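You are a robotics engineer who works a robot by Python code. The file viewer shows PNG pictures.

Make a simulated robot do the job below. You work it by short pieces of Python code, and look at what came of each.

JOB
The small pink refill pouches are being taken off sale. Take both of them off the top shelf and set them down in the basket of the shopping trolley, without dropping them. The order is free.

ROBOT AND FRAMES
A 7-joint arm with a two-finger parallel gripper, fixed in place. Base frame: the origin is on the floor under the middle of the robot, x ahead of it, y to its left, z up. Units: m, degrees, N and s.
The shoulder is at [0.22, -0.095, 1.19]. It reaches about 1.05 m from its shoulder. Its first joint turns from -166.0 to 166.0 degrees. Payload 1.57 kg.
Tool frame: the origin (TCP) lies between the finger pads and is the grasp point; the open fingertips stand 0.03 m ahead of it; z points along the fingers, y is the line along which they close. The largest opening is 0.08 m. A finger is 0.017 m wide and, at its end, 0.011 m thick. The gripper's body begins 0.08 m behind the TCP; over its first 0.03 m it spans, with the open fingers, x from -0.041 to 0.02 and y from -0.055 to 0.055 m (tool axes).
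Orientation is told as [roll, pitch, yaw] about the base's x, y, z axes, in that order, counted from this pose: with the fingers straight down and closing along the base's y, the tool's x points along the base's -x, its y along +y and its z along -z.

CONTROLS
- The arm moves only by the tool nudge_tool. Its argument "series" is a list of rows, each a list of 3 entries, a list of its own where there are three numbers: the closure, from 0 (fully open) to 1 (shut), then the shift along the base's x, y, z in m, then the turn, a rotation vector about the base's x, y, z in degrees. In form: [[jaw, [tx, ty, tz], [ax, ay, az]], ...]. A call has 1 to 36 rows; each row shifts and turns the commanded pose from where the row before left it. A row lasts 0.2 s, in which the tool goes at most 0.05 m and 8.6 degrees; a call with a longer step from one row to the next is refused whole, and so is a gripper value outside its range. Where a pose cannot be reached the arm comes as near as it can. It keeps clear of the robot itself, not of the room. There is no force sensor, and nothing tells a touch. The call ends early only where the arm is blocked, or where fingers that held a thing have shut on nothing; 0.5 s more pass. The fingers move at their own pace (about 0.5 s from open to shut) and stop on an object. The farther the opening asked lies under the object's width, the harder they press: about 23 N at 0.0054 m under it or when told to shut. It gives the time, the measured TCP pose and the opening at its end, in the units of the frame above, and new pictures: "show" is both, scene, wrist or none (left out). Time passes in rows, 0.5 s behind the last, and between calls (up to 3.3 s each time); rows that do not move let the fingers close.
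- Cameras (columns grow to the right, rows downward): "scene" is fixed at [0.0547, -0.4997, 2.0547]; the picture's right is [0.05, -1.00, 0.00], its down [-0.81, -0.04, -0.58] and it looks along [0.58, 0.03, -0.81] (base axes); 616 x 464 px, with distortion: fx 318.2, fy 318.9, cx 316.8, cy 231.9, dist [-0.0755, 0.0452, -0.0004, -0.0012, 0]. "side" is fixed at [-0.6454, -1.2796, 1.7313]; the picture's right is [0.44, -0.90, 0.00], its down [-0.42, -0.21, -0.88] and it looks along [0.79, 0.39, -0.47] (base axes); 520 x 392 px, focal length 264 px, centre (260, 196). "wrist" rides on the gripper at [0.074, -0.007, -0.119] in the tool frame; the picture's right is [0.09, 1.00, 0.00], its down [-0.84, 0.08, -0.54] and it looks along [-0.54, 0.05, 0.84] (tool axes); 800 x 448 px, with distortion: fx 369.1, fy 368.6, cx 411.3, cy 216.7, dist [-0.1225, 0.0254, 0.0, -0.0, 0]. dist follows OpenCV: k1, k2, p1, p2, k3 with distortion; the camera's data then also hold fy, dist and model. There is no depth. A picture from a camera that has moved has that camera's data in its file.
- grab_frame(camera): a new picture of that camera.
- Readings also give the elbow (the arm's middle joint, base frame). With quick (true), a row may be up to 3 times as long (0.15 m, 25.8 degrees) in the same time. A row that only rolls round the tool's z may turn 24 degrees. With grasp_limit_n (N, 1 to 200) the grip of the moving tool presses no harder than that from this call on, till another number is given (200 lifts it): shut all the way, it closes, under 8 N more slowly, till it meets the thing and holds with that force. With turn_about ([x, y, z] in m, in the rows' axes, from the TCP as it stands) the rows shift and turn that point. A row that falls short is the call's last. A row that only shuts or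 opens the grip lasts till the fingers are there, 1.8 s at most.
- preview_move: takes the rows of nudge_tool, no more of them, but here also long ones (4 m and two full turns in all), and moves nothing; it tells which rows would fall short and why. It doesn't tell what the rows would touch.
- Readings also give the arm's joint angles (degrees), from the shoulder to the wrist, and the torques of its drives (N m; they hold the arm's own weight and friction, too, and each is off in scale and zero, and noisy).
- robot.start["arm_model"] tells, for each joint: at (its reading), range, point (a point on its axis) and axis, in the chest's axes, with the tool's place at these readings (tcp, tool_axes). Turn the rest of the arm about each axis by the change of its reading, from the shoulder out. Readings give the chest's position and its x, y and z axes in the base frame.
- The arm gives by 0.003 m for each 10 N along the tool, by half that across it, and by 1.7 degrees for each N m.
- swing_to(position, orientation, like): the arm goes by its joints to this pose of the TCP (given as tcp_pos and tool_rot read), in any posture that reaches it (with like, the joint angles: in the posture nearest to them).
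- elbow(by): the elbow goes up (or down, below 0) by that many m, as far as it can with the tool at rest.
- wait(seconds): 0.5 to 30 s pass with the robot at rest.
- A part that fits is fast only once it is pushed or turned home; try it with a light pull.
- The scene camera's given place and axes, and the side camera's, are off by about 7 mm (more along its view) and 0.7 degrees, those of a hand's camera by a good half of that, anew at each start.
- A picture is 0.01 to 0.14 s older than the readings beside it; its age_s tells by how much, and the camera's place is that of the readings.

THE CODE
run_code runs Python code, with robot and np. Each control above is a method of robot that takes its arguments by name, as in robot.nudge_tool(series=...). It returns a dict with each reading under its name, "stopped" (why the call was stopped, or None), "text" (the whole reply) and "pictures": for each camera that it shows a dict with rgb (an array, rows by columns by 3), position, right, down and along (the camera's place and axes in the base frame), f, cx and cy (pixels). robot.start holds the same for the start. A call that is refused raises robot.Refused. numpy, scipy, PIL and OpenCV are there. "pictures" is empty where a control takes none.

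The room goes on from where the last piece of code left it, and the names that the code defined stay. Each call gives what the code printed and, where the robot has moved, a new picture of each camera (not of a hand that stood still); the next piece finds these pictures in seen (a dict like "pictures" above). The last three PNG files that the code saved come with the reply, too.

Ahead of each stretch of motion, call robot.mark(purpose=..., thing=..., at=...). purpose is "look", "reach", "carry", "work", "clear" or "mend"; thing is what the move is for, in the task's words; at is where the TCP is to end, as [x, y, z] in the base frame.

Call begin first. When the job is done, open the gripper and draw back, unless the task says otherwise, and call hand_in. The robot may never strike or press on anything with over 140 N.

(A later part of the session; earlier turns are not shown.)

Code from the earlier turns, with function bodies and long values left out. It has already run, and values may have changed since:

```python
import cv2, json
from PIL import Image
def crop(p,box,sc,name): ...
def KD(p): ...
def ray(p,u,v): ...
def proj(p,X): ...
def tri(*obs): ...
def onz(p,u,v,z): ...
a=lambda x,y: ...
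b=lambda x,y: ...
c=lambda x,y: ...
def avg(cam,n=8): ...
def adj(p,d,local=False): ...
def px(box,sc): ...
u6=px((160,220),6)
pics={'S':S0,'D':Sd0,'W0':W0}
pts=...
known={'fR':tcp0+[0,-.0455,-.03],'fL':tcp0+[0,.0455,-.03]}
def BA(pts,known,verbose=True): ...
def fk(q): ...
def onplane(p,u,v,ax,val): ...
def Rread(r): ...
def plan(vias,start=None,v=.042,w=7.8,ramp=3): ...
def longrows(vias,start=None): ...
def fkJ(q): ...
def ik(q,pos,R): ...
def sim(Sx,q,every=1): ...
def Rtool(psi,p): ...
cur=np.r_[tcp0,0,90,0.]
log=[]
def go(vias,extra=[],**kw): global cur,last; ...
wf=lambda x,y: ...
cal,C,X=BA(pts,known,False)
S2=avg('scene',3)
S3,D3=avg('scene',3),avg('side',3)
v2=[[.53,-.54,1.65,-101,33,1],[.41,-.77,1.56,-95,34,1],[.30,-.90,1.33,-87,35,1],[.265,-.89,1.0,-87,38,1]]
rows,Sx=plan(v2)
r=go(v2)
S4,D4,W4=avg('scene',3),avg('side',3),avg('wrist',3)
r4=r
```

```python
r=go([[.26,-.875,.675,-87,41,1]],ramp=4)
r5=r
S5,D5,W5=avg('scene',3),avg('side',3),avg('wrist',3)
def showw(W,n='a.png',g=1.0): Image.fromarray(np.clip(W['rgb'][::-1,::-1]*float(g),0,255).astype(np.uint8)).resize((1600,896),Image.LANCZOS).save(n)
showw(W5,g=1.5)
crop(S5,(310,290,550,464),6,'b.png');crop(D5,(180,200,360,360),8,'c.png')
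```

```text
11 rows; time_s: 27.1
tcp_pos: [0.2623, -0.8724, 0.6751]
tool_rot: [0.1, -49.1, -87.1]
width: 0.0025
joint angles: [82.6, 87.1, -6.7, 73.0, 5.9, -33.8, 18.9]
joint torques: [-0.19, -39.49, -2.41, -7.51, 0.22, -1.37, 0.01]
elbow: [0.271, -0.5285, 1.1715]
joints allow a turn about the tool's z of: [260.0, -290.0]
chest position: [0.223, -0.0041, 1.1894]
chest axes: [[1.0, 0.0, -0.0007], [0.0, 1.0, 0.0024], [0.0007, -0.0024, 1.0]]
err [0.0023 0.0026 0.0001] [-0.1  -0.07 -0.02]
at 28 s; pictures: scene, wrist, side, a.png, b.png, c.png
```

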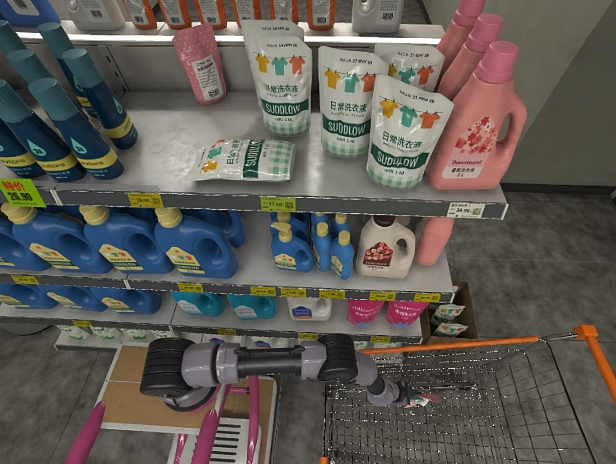

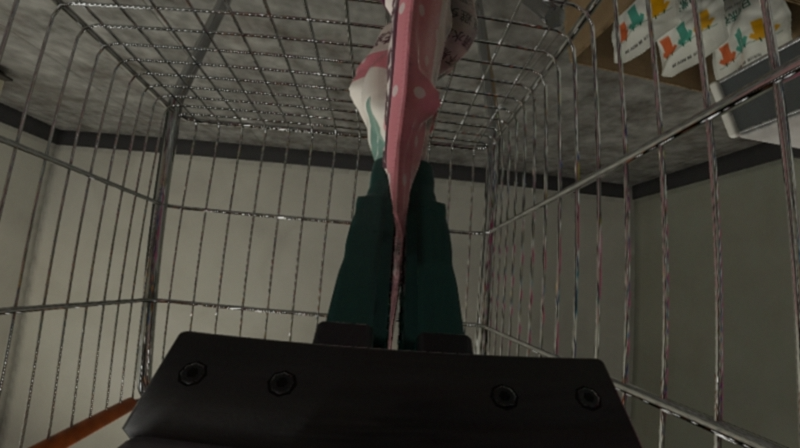

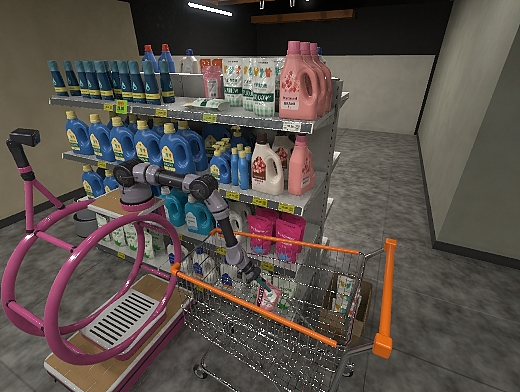

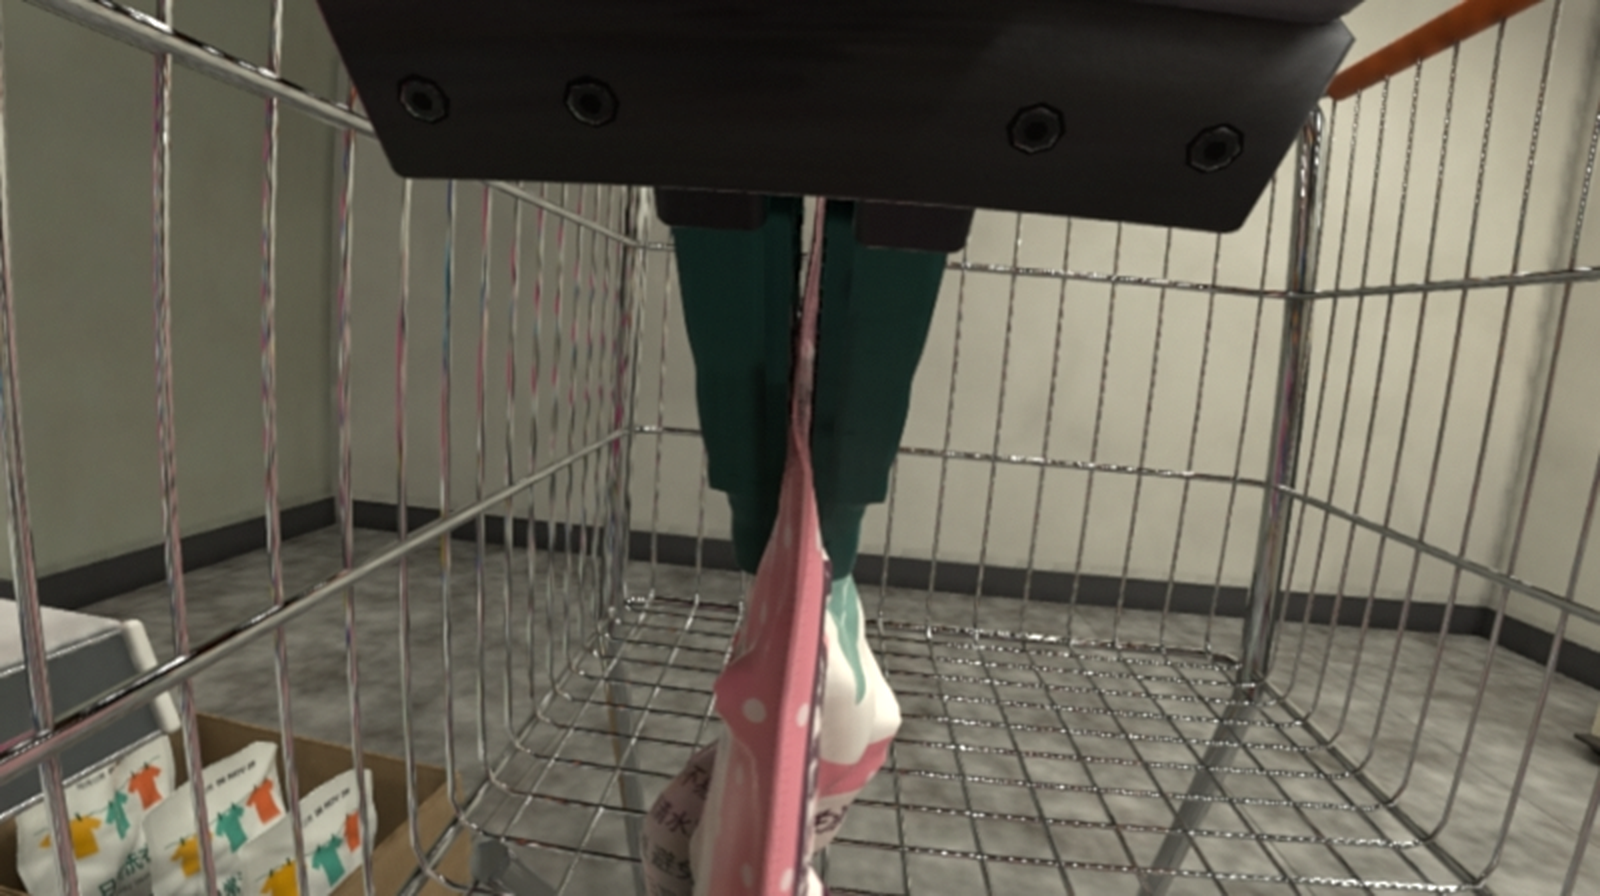

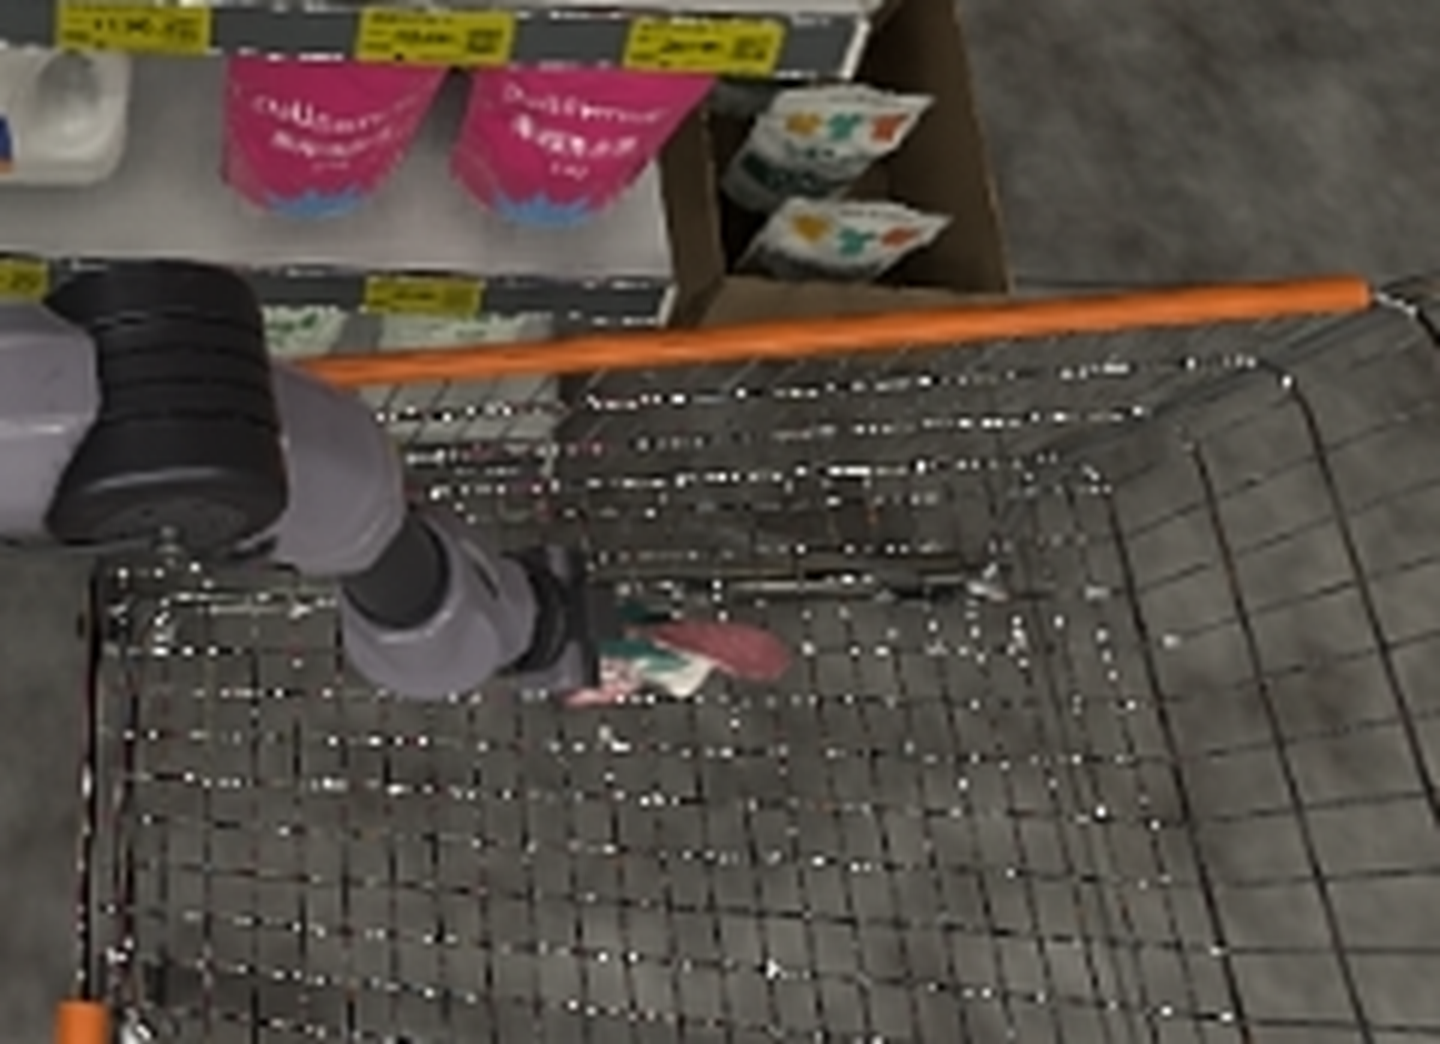

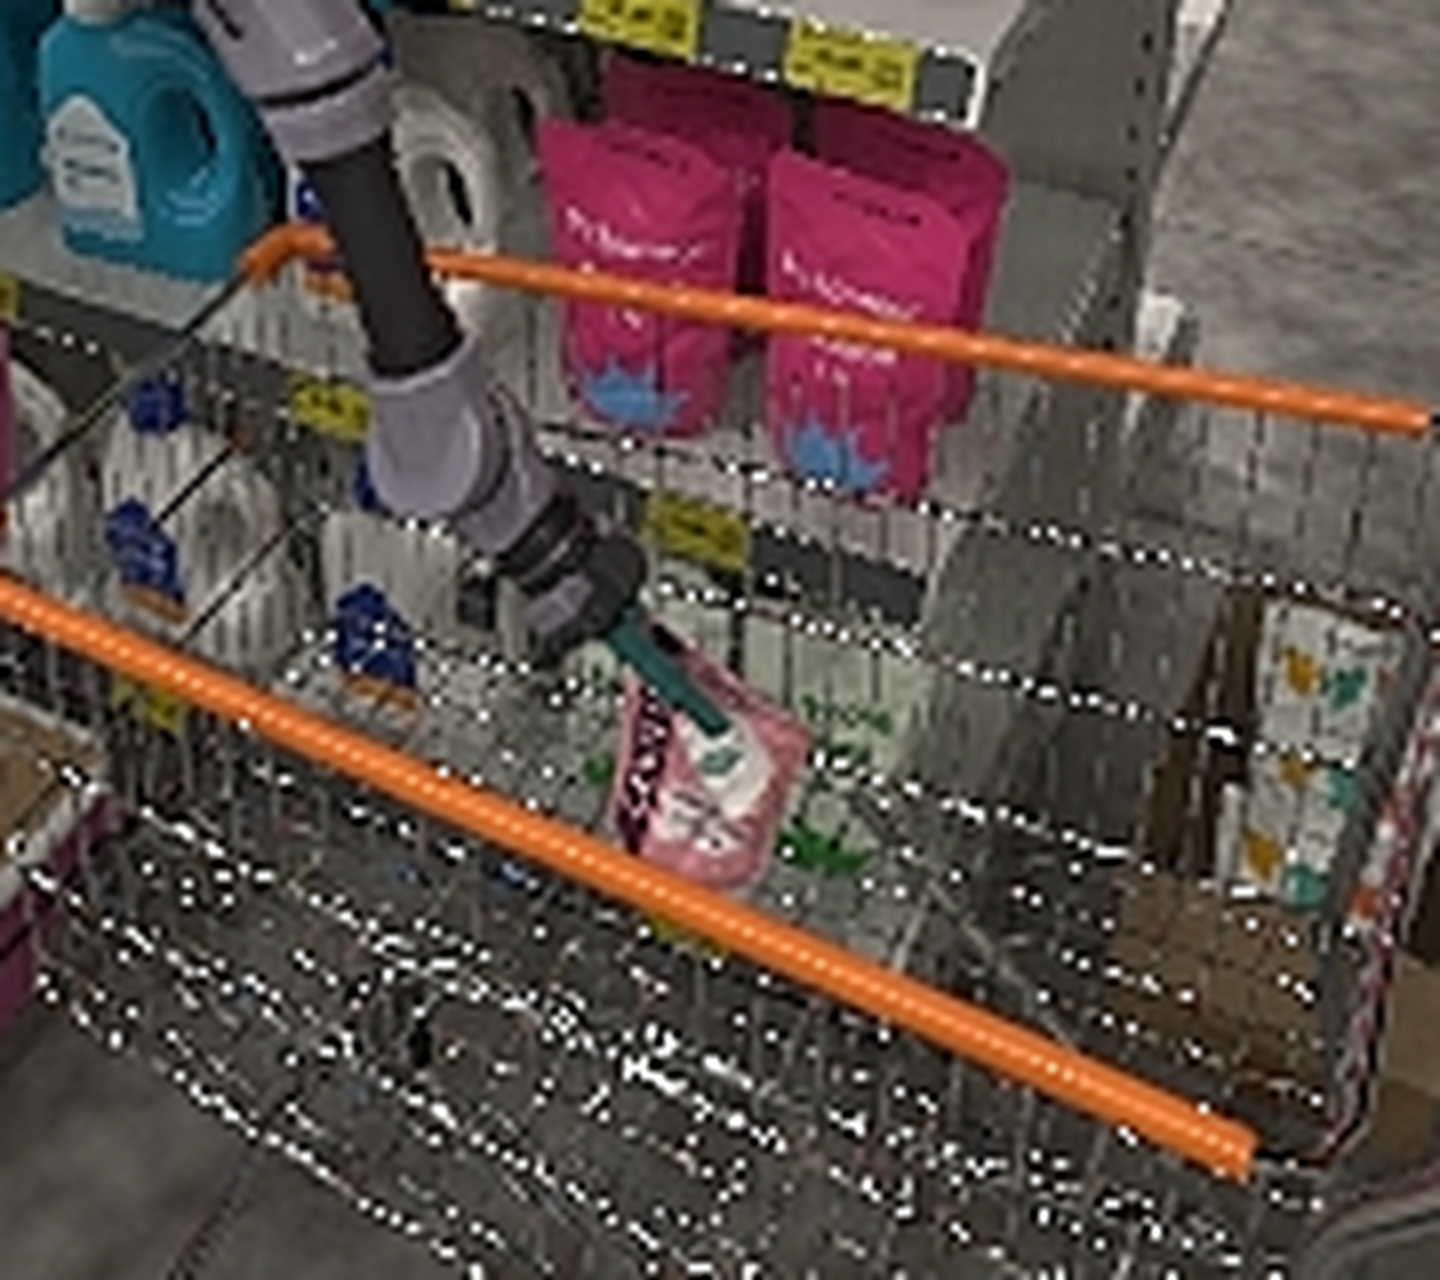

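```python
pics['W4']=W4;pics['W5']=W5
s6=px((310,290),6);d8=px((180,200),8);e8=px((200,160),8)
pts['railF1']['W4']=wf(617,509)
pts['railN1']={'W4':wf(1287,574),'W5':wf(1330,90),'D':d8(1252,1158)}
pts['handle']['W4']=wf(655,400)
pts['ring1F']={'W4':wf(622,688),'W5':wf(640,244),'S':s6(1275,370)}
pts['ring1N']={'W4':wf(1235,752),'W5':wf(1295,295)}
pts['ring2F']={'W4':wf(620,845),'W5':wf(635,429),'S':s6(1178,420)}
pts['floorF']={'W5':wf(630,601),'S':s6(1090,468)}
for nm,rr,ob in (('t4',r4,{'D':e8(598,652),'S':s6(897,570)}),('t5',r5,{'D':d8(720,728)})):
    pts[nm]=ob;known[nm]=np.array(rr['tcp_pos'])+Rread(rr)@[0,-.008,.03]
cal,C,X=BA(pts,known);Sc,Dc=C['S'],C['D']
Wc=C['W5']
for z in (.49,.50,.51):
    print(z,[onz(Wc,*wf(*uv),z).tolist() for uv in [(1235,660),(1490,890),(620,605),(400,895),(1000,638)]])
    print([onz(Dc,*u6(*uv),z).tolist() for uv in [(150,620),(300,725),(545,880),(750,1025),(360,360)]])
```

```text
fR [ 0.5286 -0.1956  1.4205] {'S': [0.1, -0.3], 'D': [0.0, 0.0]}
fL [ 0.5296 -0.105   1.42  ] {'S': [0.1, -0.1], 'D': [0.0, -0.3]}
tagTL [ 0.593  -0.3205  1.4465] {'S': [-0.2, 0.2], 'D': [0.1, 0.4], 'W0': [-0.2, 0.5]}
tagBL [ 0.5781 -0.3205  1.4071] {'S': [0.0, 0.2], 'D': [-0.2, 0.3], 'W0': [-0.2, 0.6]}
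tagTR [ 0.5927 -0.4117  1.4472] {'S': [0.1, -0.1], 'D': [-0.3, 0.1]}
tagBR [ 0.5794 -0.4115  1.4068] {'S': [0.0, -0.0], 'D': [-0.1, 0.1]}
tag2TL [0.5935 0.0329 1.4507] {'S': [-0.0, 0.1], 'W0': [-0.1, 0.2]}
fTL [ 0.6868 -0.4619  1.6738] {'S': [0.1, 0.2], 'D': [-0.6, -0.4], 'W1': [0.5, 0.2]}
fTR [ 0.661  -0.5834  1.6498] {'S': [-0.1, 0.1], 'D': [0.3, -0.3]}
bTR [ 1.0828 -0.1275  1.672 ] {'S': [-0.0, 0.0], 'D': [0.1, -0.1]}
bTL [ 1.0219 -0.019   1.6485] {'S': [-0.2, 0.2], 'D': [0.8, -0.3]}
bLabTL [ 1.0052 -0.0632  1.5902] {'S': [-0.0, 0.0], 'D': [0.1, -0.1]}
bLabTR [ 1.0595 -0.1111  1.5895] {'S': [-0.1, 0.1], 'D': [0.4, -0.2]}
bBar [ 1.0016 -0.1071  1.4919] {'S': [0.0, -0.0], 'D': [-0.0, 0.0]}
shirtO [ 0.6306 -0.6999  1.6609] {'S': [0.0, -0.1], 'D': [-0.1, 0.1]}
shirtY [ 0.668  -0.6174  1.6626] {'S': [0.0, -0.0], 'D': [-0.0, 0.0]}
shirtY2 [ 0.8557 -0.3167  1.6607] {'S': [0.1, -0.1], 'D': [-0.2, 0.1]}
railF0 [ 0.3645 -0.5526  0.8605] {'S': [-0.2, 0.2], 'D': [0.8, -0.2]}
railF1 [ 0.4249 -1.2697  0.9216] {'S': [0.2, 0.5], 'D': [-0.0, -0.2], 'W4': [2.0, -0.4]}
cornF [ 0.3138 -0.5105  0.8618] {'S': [-0.0, 0.0], 'D': [0.0, -0.0]}
cornN [ 0.0456 -0.5099  0.8563] {'S': [0.1, -0.1], 'D': [-0.3, 0.1]}
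pR [ 0.529  -0.1927  1.4209] {'W0': [0.3, 0.4]}
pL [ 0.5305 -0.1113  1.421 ] {'W0': [0.1, 0.1]}
f1a [ 0.6527 -0.4111  1.6193] {'S': [0.2, 0.1]}
f1b [ 0.7408 -0.428   1.6201] {'S': [0.1, 0.3]}
fTc [ 0.6449 -0.5518  1.6751] {'S': [0.0, -0.2], 'W1': [-0.3, -0.6]}
midN [ 0.838  -0.4438  1.7034] {'S': [-0.0, -0.0], 'W1': [-0.0, -0.0]}
midO [ 0.8414 -0.4164  1.6431] {'S': [-0.1, -0.6], 'W1': [-0.3, -0.7]}
cap1 [ 0.6753 -0.8075  1.7905] {'S': [0.1, -0.2], 'W1': [-0.3, -2.8], 'D': [-0.3, 0.2]}
handle [ 0.4345 -1.3893  1.0048] {'S': [0.1, -0.0], 'D': [-0.2, 1.3], 'W4': [2.0, 1.9]}
railN1 [-0.0654 -1.271   0.9138] {'W4': [-0.2, -1.2], 'W5': [-1.2, -0.1], 'D': [0.4, -0.3]}
ring1F [ 0.4208 -1.2878  0.7764] {'W4': [1.8, 0.4], 'W5': [-2.4, -0.3], 'S': [-0.1, -0.0]}
ring1N [-0.0603 -1.2875  0.7711] {'W4': [-1.4, -0.2], 'W5': [1.3, 0.1]}
ring2F [ 0.4225 -1.2927  0.6341] {'W4': [3.2, 0.7], 'W5': [-0.7, -0.3], 'S': [-0.0, 0.2]}
floorF [ 0.422  -1.2913  0.4933] {'W5': [-0.6, -0.1], 'S': [-0.0, -0.2]}
t4 [ 0.2517 -0.9173  0.984 ] {'D': [0.2, 0.2], 'S': [-3.2, -0.4]}
t5 [ 0.2559 -0.8959  0.6556] {'D': [-0.2, 0.1]}
[-0.3  0.1 -0.3  0.  -0.9  0.6  0.3  0.5  0.3 -0.1  0.6  0.3  1.5  0.6 -0.7  0.8 -0.   1.1]
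0.49 [[-0.0598, -1.288, 0.49], [-0.0487, -1.0223, 0.49], [0.4305, -1.2886, 0.49], [0.4086, -0.9506, 0.49], [0.1247, -1.2975, 0.49]]
[[0.0027, -0.524, 0.49], [-0.0195, -0.6992, 0.49], [-0.0399, -0.9376, 0.49], [-0.0636, -1.112, 0.49], [0.339, -0.5189, 0.49]]
0.5 [[-0.045, -1.2616, 0.5], [-0.0344, -1.0086, 0.5], [0.4221, -1.2622, 0.5], [0.4012, -0.9402, 0.5], [0.1308, -1.2706, 0.5]]
[[-0.0025, -0.5301, 0.5], [-0.0246, -0.7039, 0.5], [-0.0448, -0.9404, 0.5], [-0.0683, -1.1134, 0.5], [0.3311, -0.5251, 0.5]]
0.51 [[-0.0301, -1.2352, 0.51], [-0.0201, -0.9948, 0.51], [0.4136, -1.2357, 0.51], [0.3937, -0.9299, 0.51], [0.1369, -1.2438, 0.51]]
[[-0.0077, -0.5362, 0.51], [-0.0296, -0.7086, 0.51], [-0.0497, -0.9431, 0.51], [-0.073, -1.1147, 0.51], [0.3231, -0.5312, 0.51]]
at 28 s; pictures: none, as the robot has not moved
```

```python
rg=log[1][1];Tg=np.array(rg['tcp_pos']);Rg=Rread(rg)
outline=np.array([[.687,-.462,1.674],[.655,-.552,1.675],[.661,-.583,1.65],[.675,-.575,1.448],[.655,-.527,1.448],[.69,-.47,1.448]])
loc=(outline-Tg)@Rg
def over(p,cam,polys,box,sc,name):
    im=np.array(Image.fromarray(p['rgb']).crop(box).resize(((box[2]-box[0])*sc,(box[3]-box[1])*sc),Image.LANCZOS))
    for Xs in polys:
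        uv=((proj(cam,Xs)-box[:2]+.5)*sc).astype(np.int32);cv2.polylines(im,[uv],True,(0,255,255),1)
    Image.fromarray(im).save(name)
over(D4,Dc,[loc@Rread(r4).T+r4['tcp_pos']],(240,205,310,280),12,'a.png')
D5=avg('side',3)
over(D5,Dc,[loc@Rread(r5).T+r5['tcp_pos']],(235,260,305,335),12,'b.png')
ims=[W4['rgb'],robot.grab_frame(camera='wrist')['pictures']['wrist']['rgb']]
Image.fromarray(np.hstack([i[::-1,::-1][80:,300:480] for i in ims])).resize((1080,1104),Image.LANCZOS).save('c.png')
```

```text
at 32 s; pictures: a.png, b.png, c.png
```

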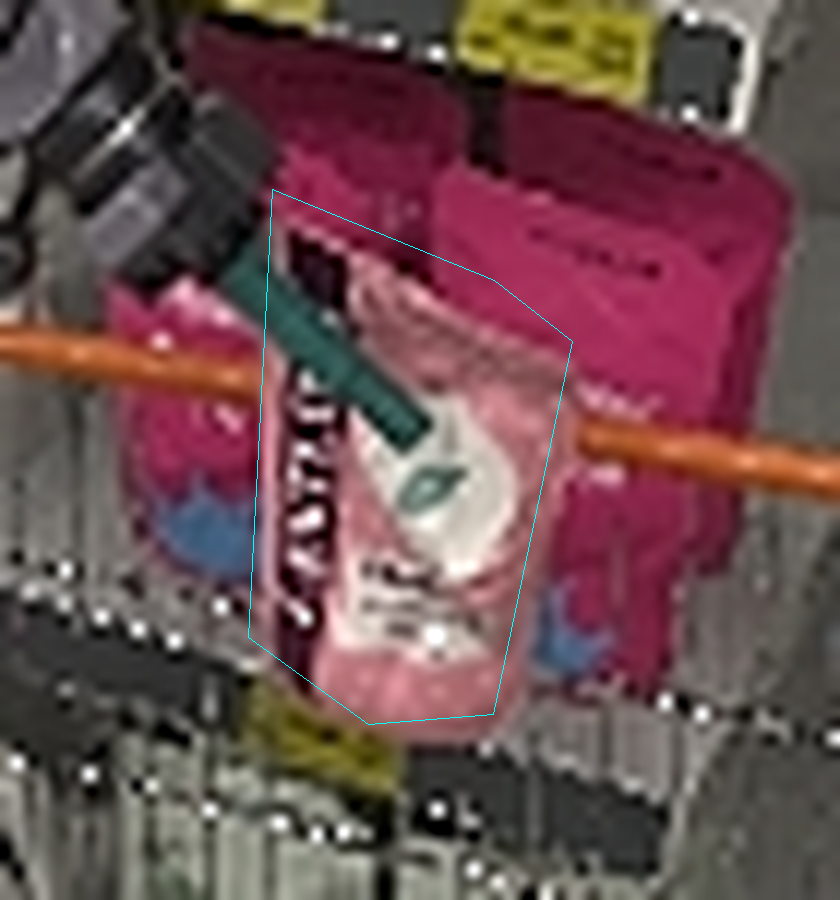

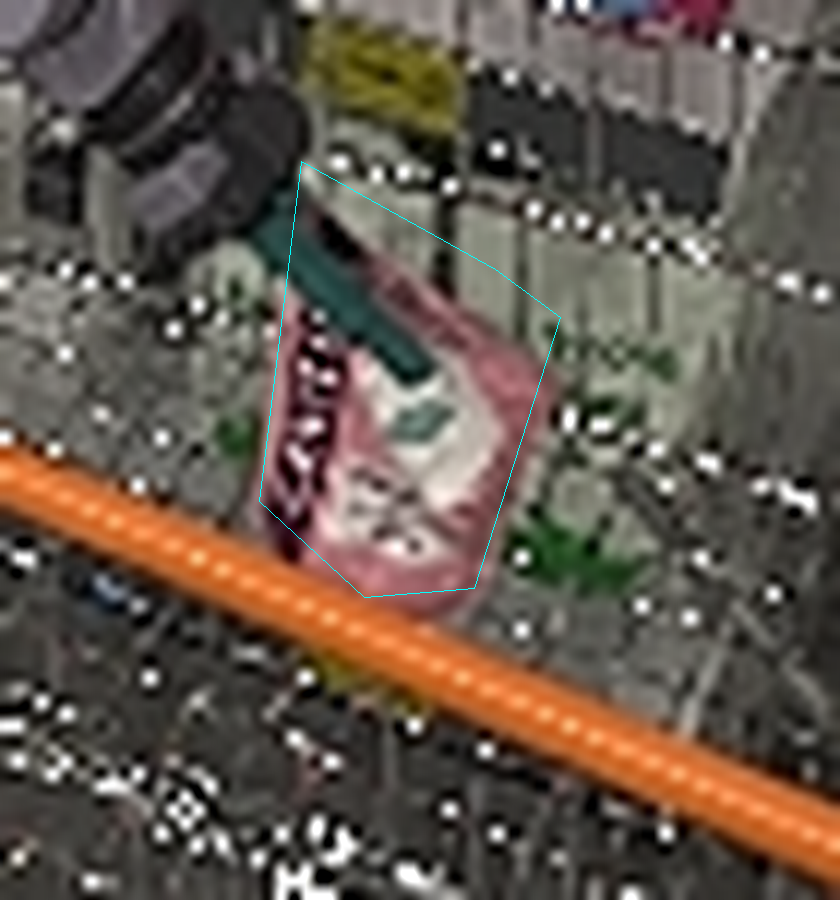

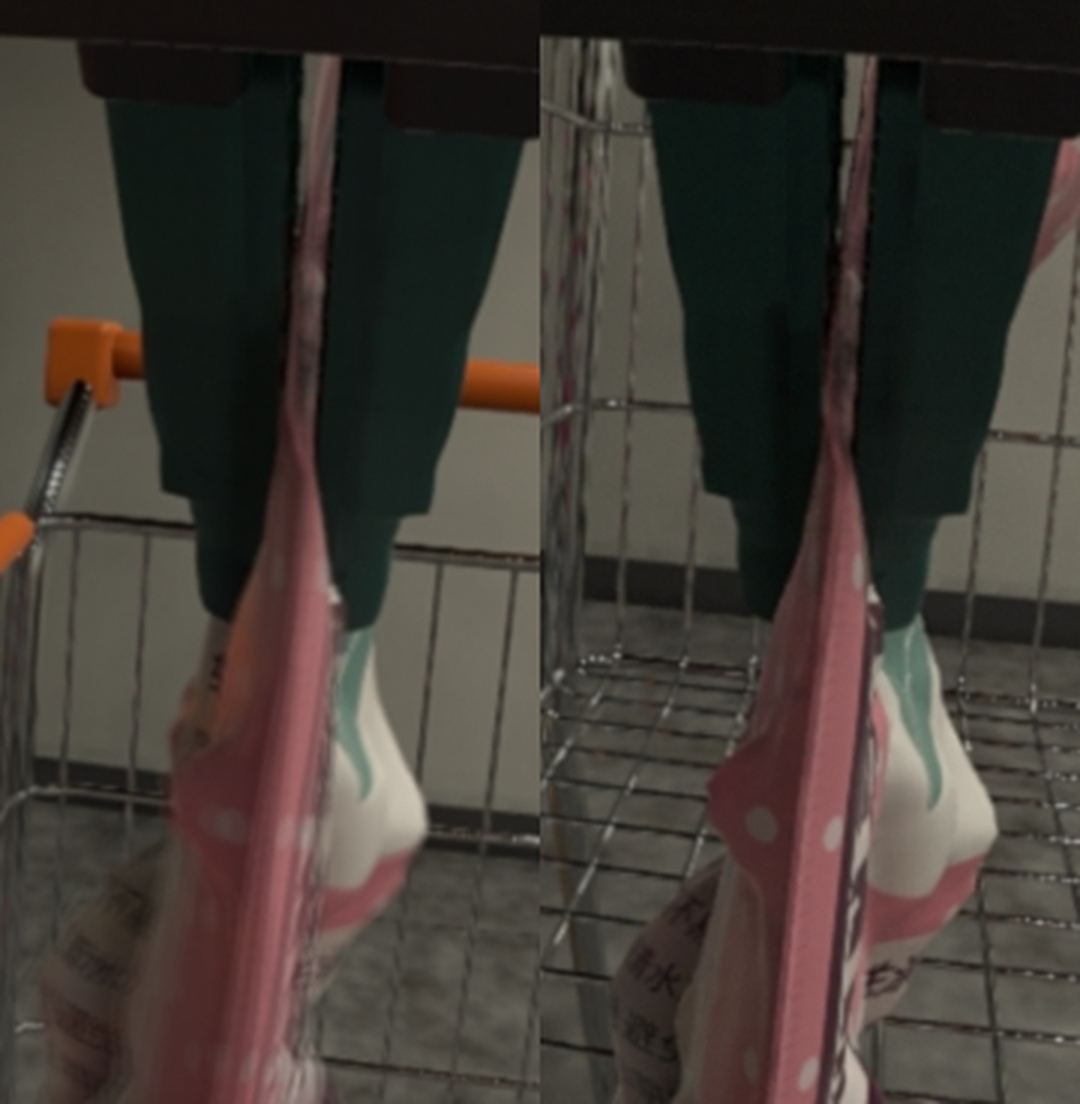

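```python
robot.mark(purpose='carry',thing='front small pink refill pouch',at=[.262,-.858,.656])
r=go([[.261,-.860,.656,-87,34,1]],v=.015,w=4,ramp=2)
r6=r
S6,D6,W6=avg('scene',2),avg('side',2),avg('wrist',1)
showw(W6,g=1.5)
over(D6,Dc,[loc@Rread(r).T+r['tcp_pos']],(235,260,305,335),12,'b.png')
crop(S6,(370,360,470,440),12,'c.png')
```

```text
3 rows; time_s: 33.4
tcp_pos: [0.2613, -0.8586, 0.6584]
tool_rot: [-0.1, -56.2, -86.8]
width: 0.0028
joint angles: [82.5, 90.7, -6.3, 74.0, 12.8, -47.4, 19.8]
joint torques: [0.14, -35.98, -1.4, -5.95, 0.05, -0.87, 0.11]
elbow: [0.2714, -0.5247, 1.145]
joints allow a turn about the tool's z of: [250.0, -270.0]
chest position: [0.2229, -0.0037, 1.1894]
chest axes: [[1.0, 0.0, -0.0007], [0.0, 1.0, 0.0021], [0.0007, -0.0021, 1.0]]
err [0.0003 0.0014 0.0024] [-0.2   0.04  0.12]
at 34 s; pictures: scene, wrist, side, a.png, b.png, c.png
```

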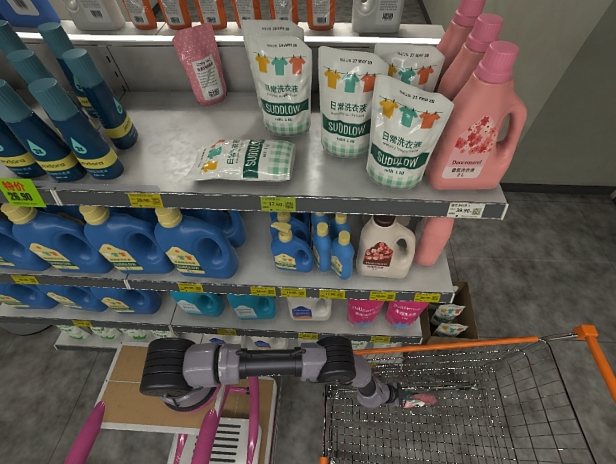

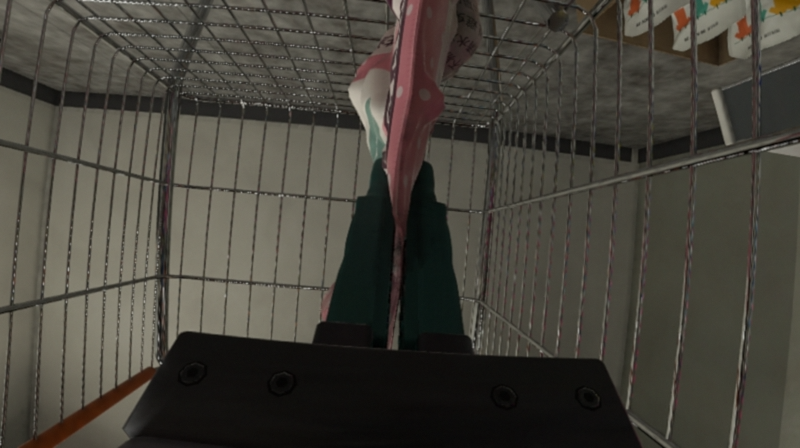

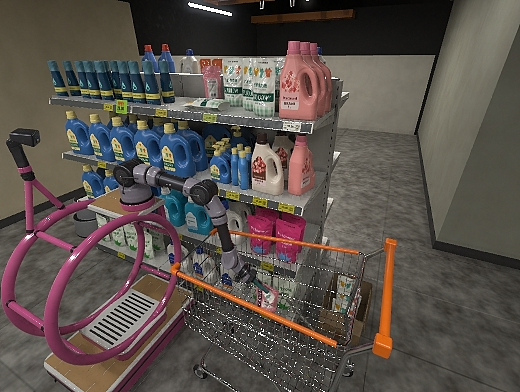

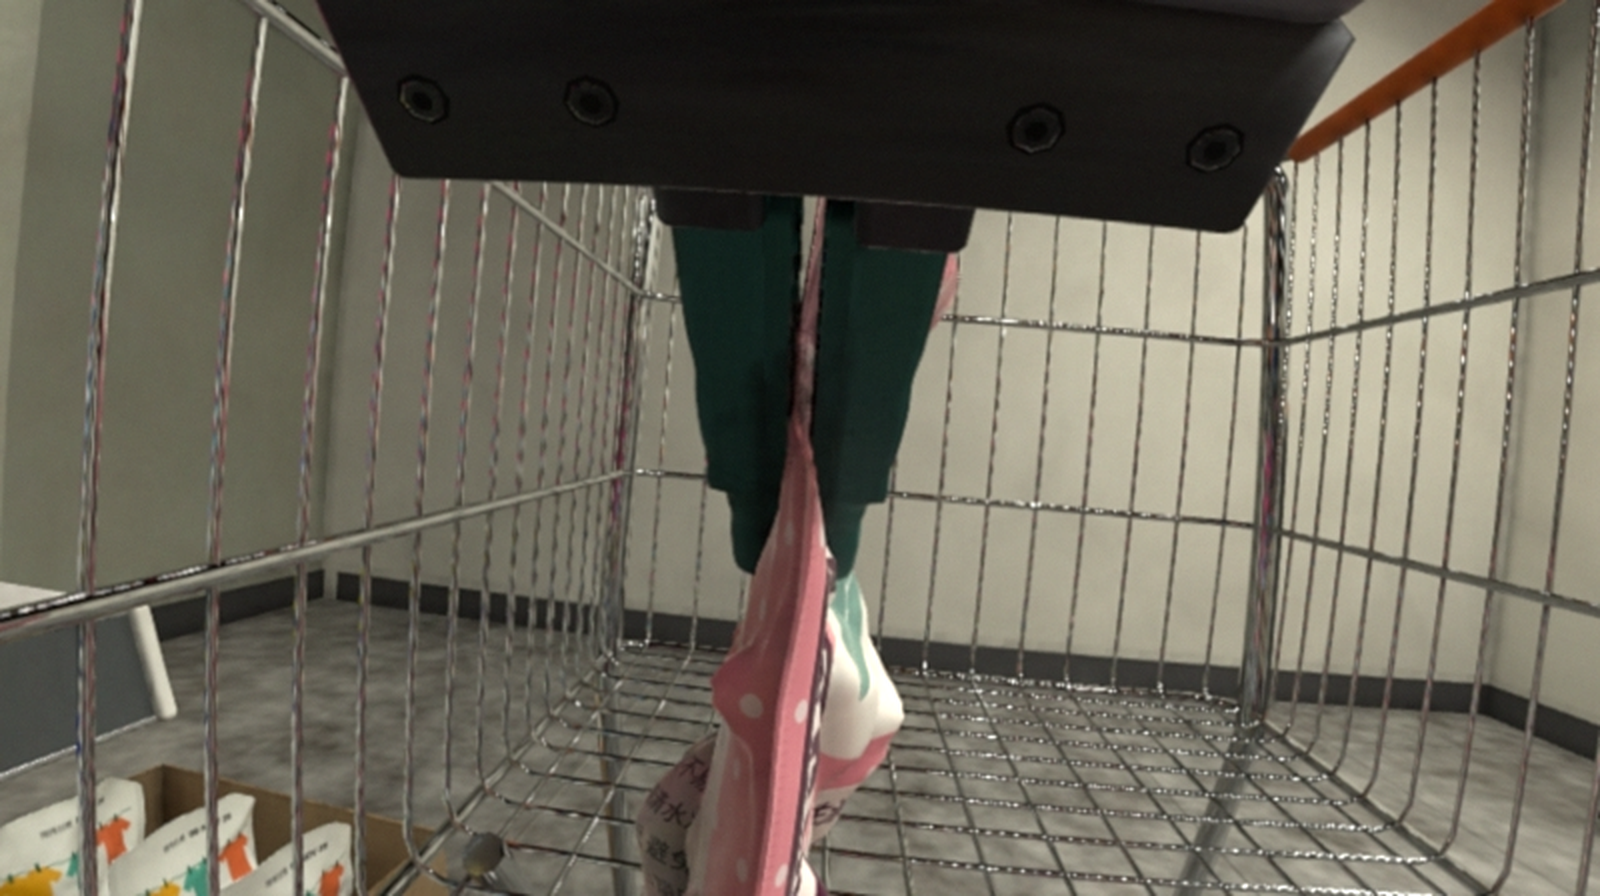

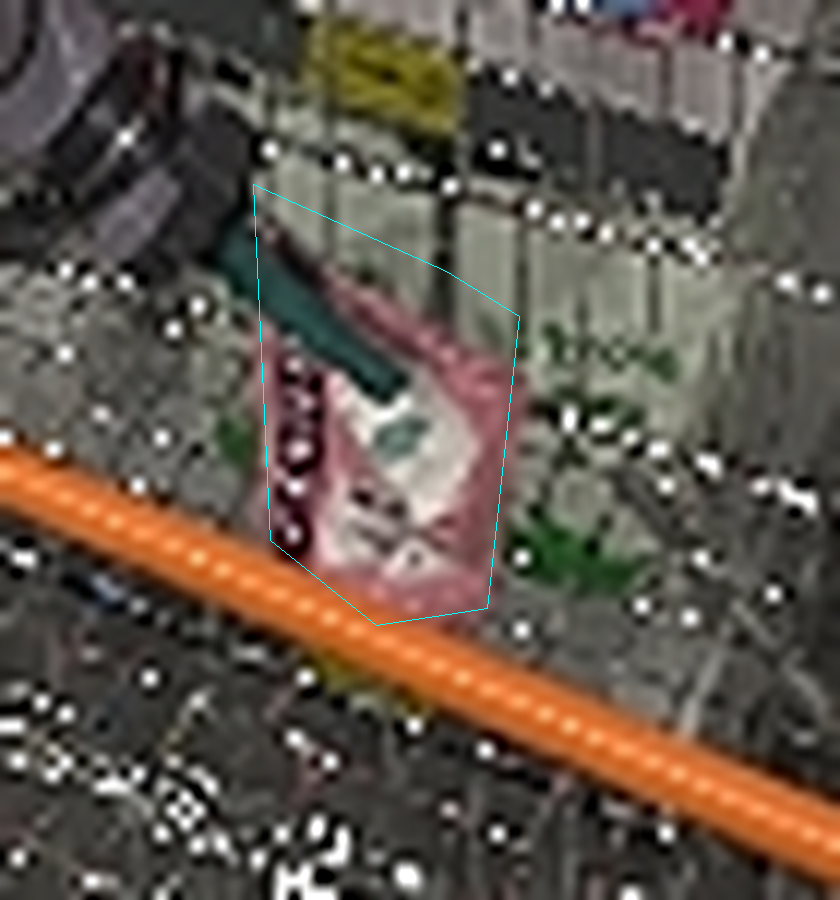

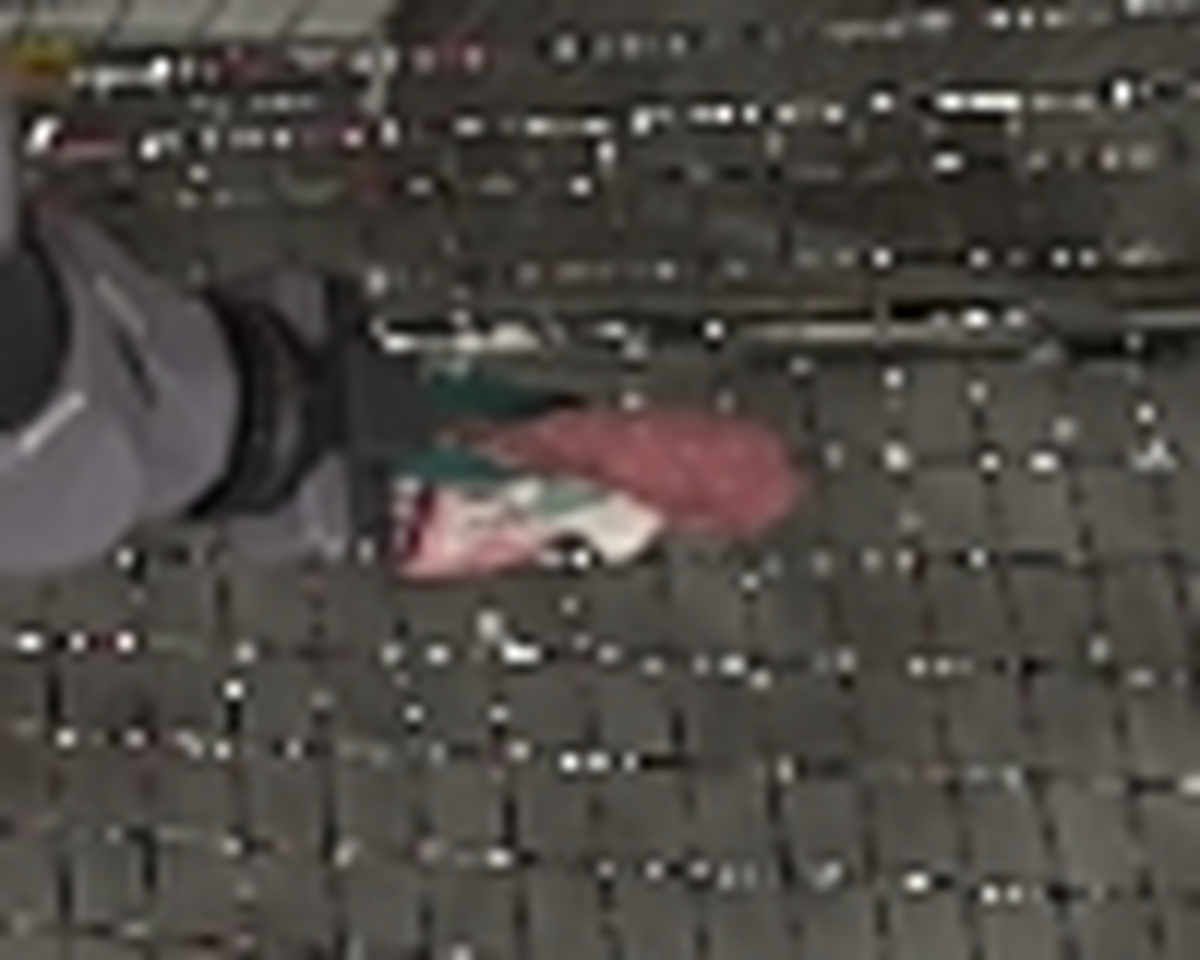

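```python
robot.mark(purpose='clear',thing='front small pink refill pouch',at=[.26,-.85,1.0])
z3=[0,0,0]
r=robot.nudge_tool(series=[[.7,z3,z3],[0,z3,z3]]);cur[5]=0;print(r['text'])
S7,D7,W7=avg('scene',2),avg('side',2),avg('wrist',1)
showw(W7,g=1.5)
over(D7,Dc,[loc@Rread(r).T+r['tcp_pos']],(235,260,305,335),12,'b.png')
crop(S7,(370,360,470,440),12,'c.png')
```

```text
time_s: 35.2
tcp_pos: [0.2622, -0.8593, 0.657]
tool_rot: [-0.4, -55.9, -86.6]
width: 0.0795
joint angles: [82.3, 90.9, -6.4, 73.8, 13.1, -47.2, 19.6]
joint torques: [-0.51, -35.37, -1.6, -5.11, 0.07, -0.66, 0.07]
elbow: [0.2723, -0.5274, 1.144]
joints allow a turn about the tool's z of: [250.0, -270.0]
chest position: [0.2229, -0.0037, 1.1894]
chest axes: [[1.0, 0.0, -0.0007], [0.0, 1.0, 0.0021], [0.0007, -0.0021, 1.0]]
at 36 s; pictures: scene, wrist, side, a.png, b.png, c.png
```

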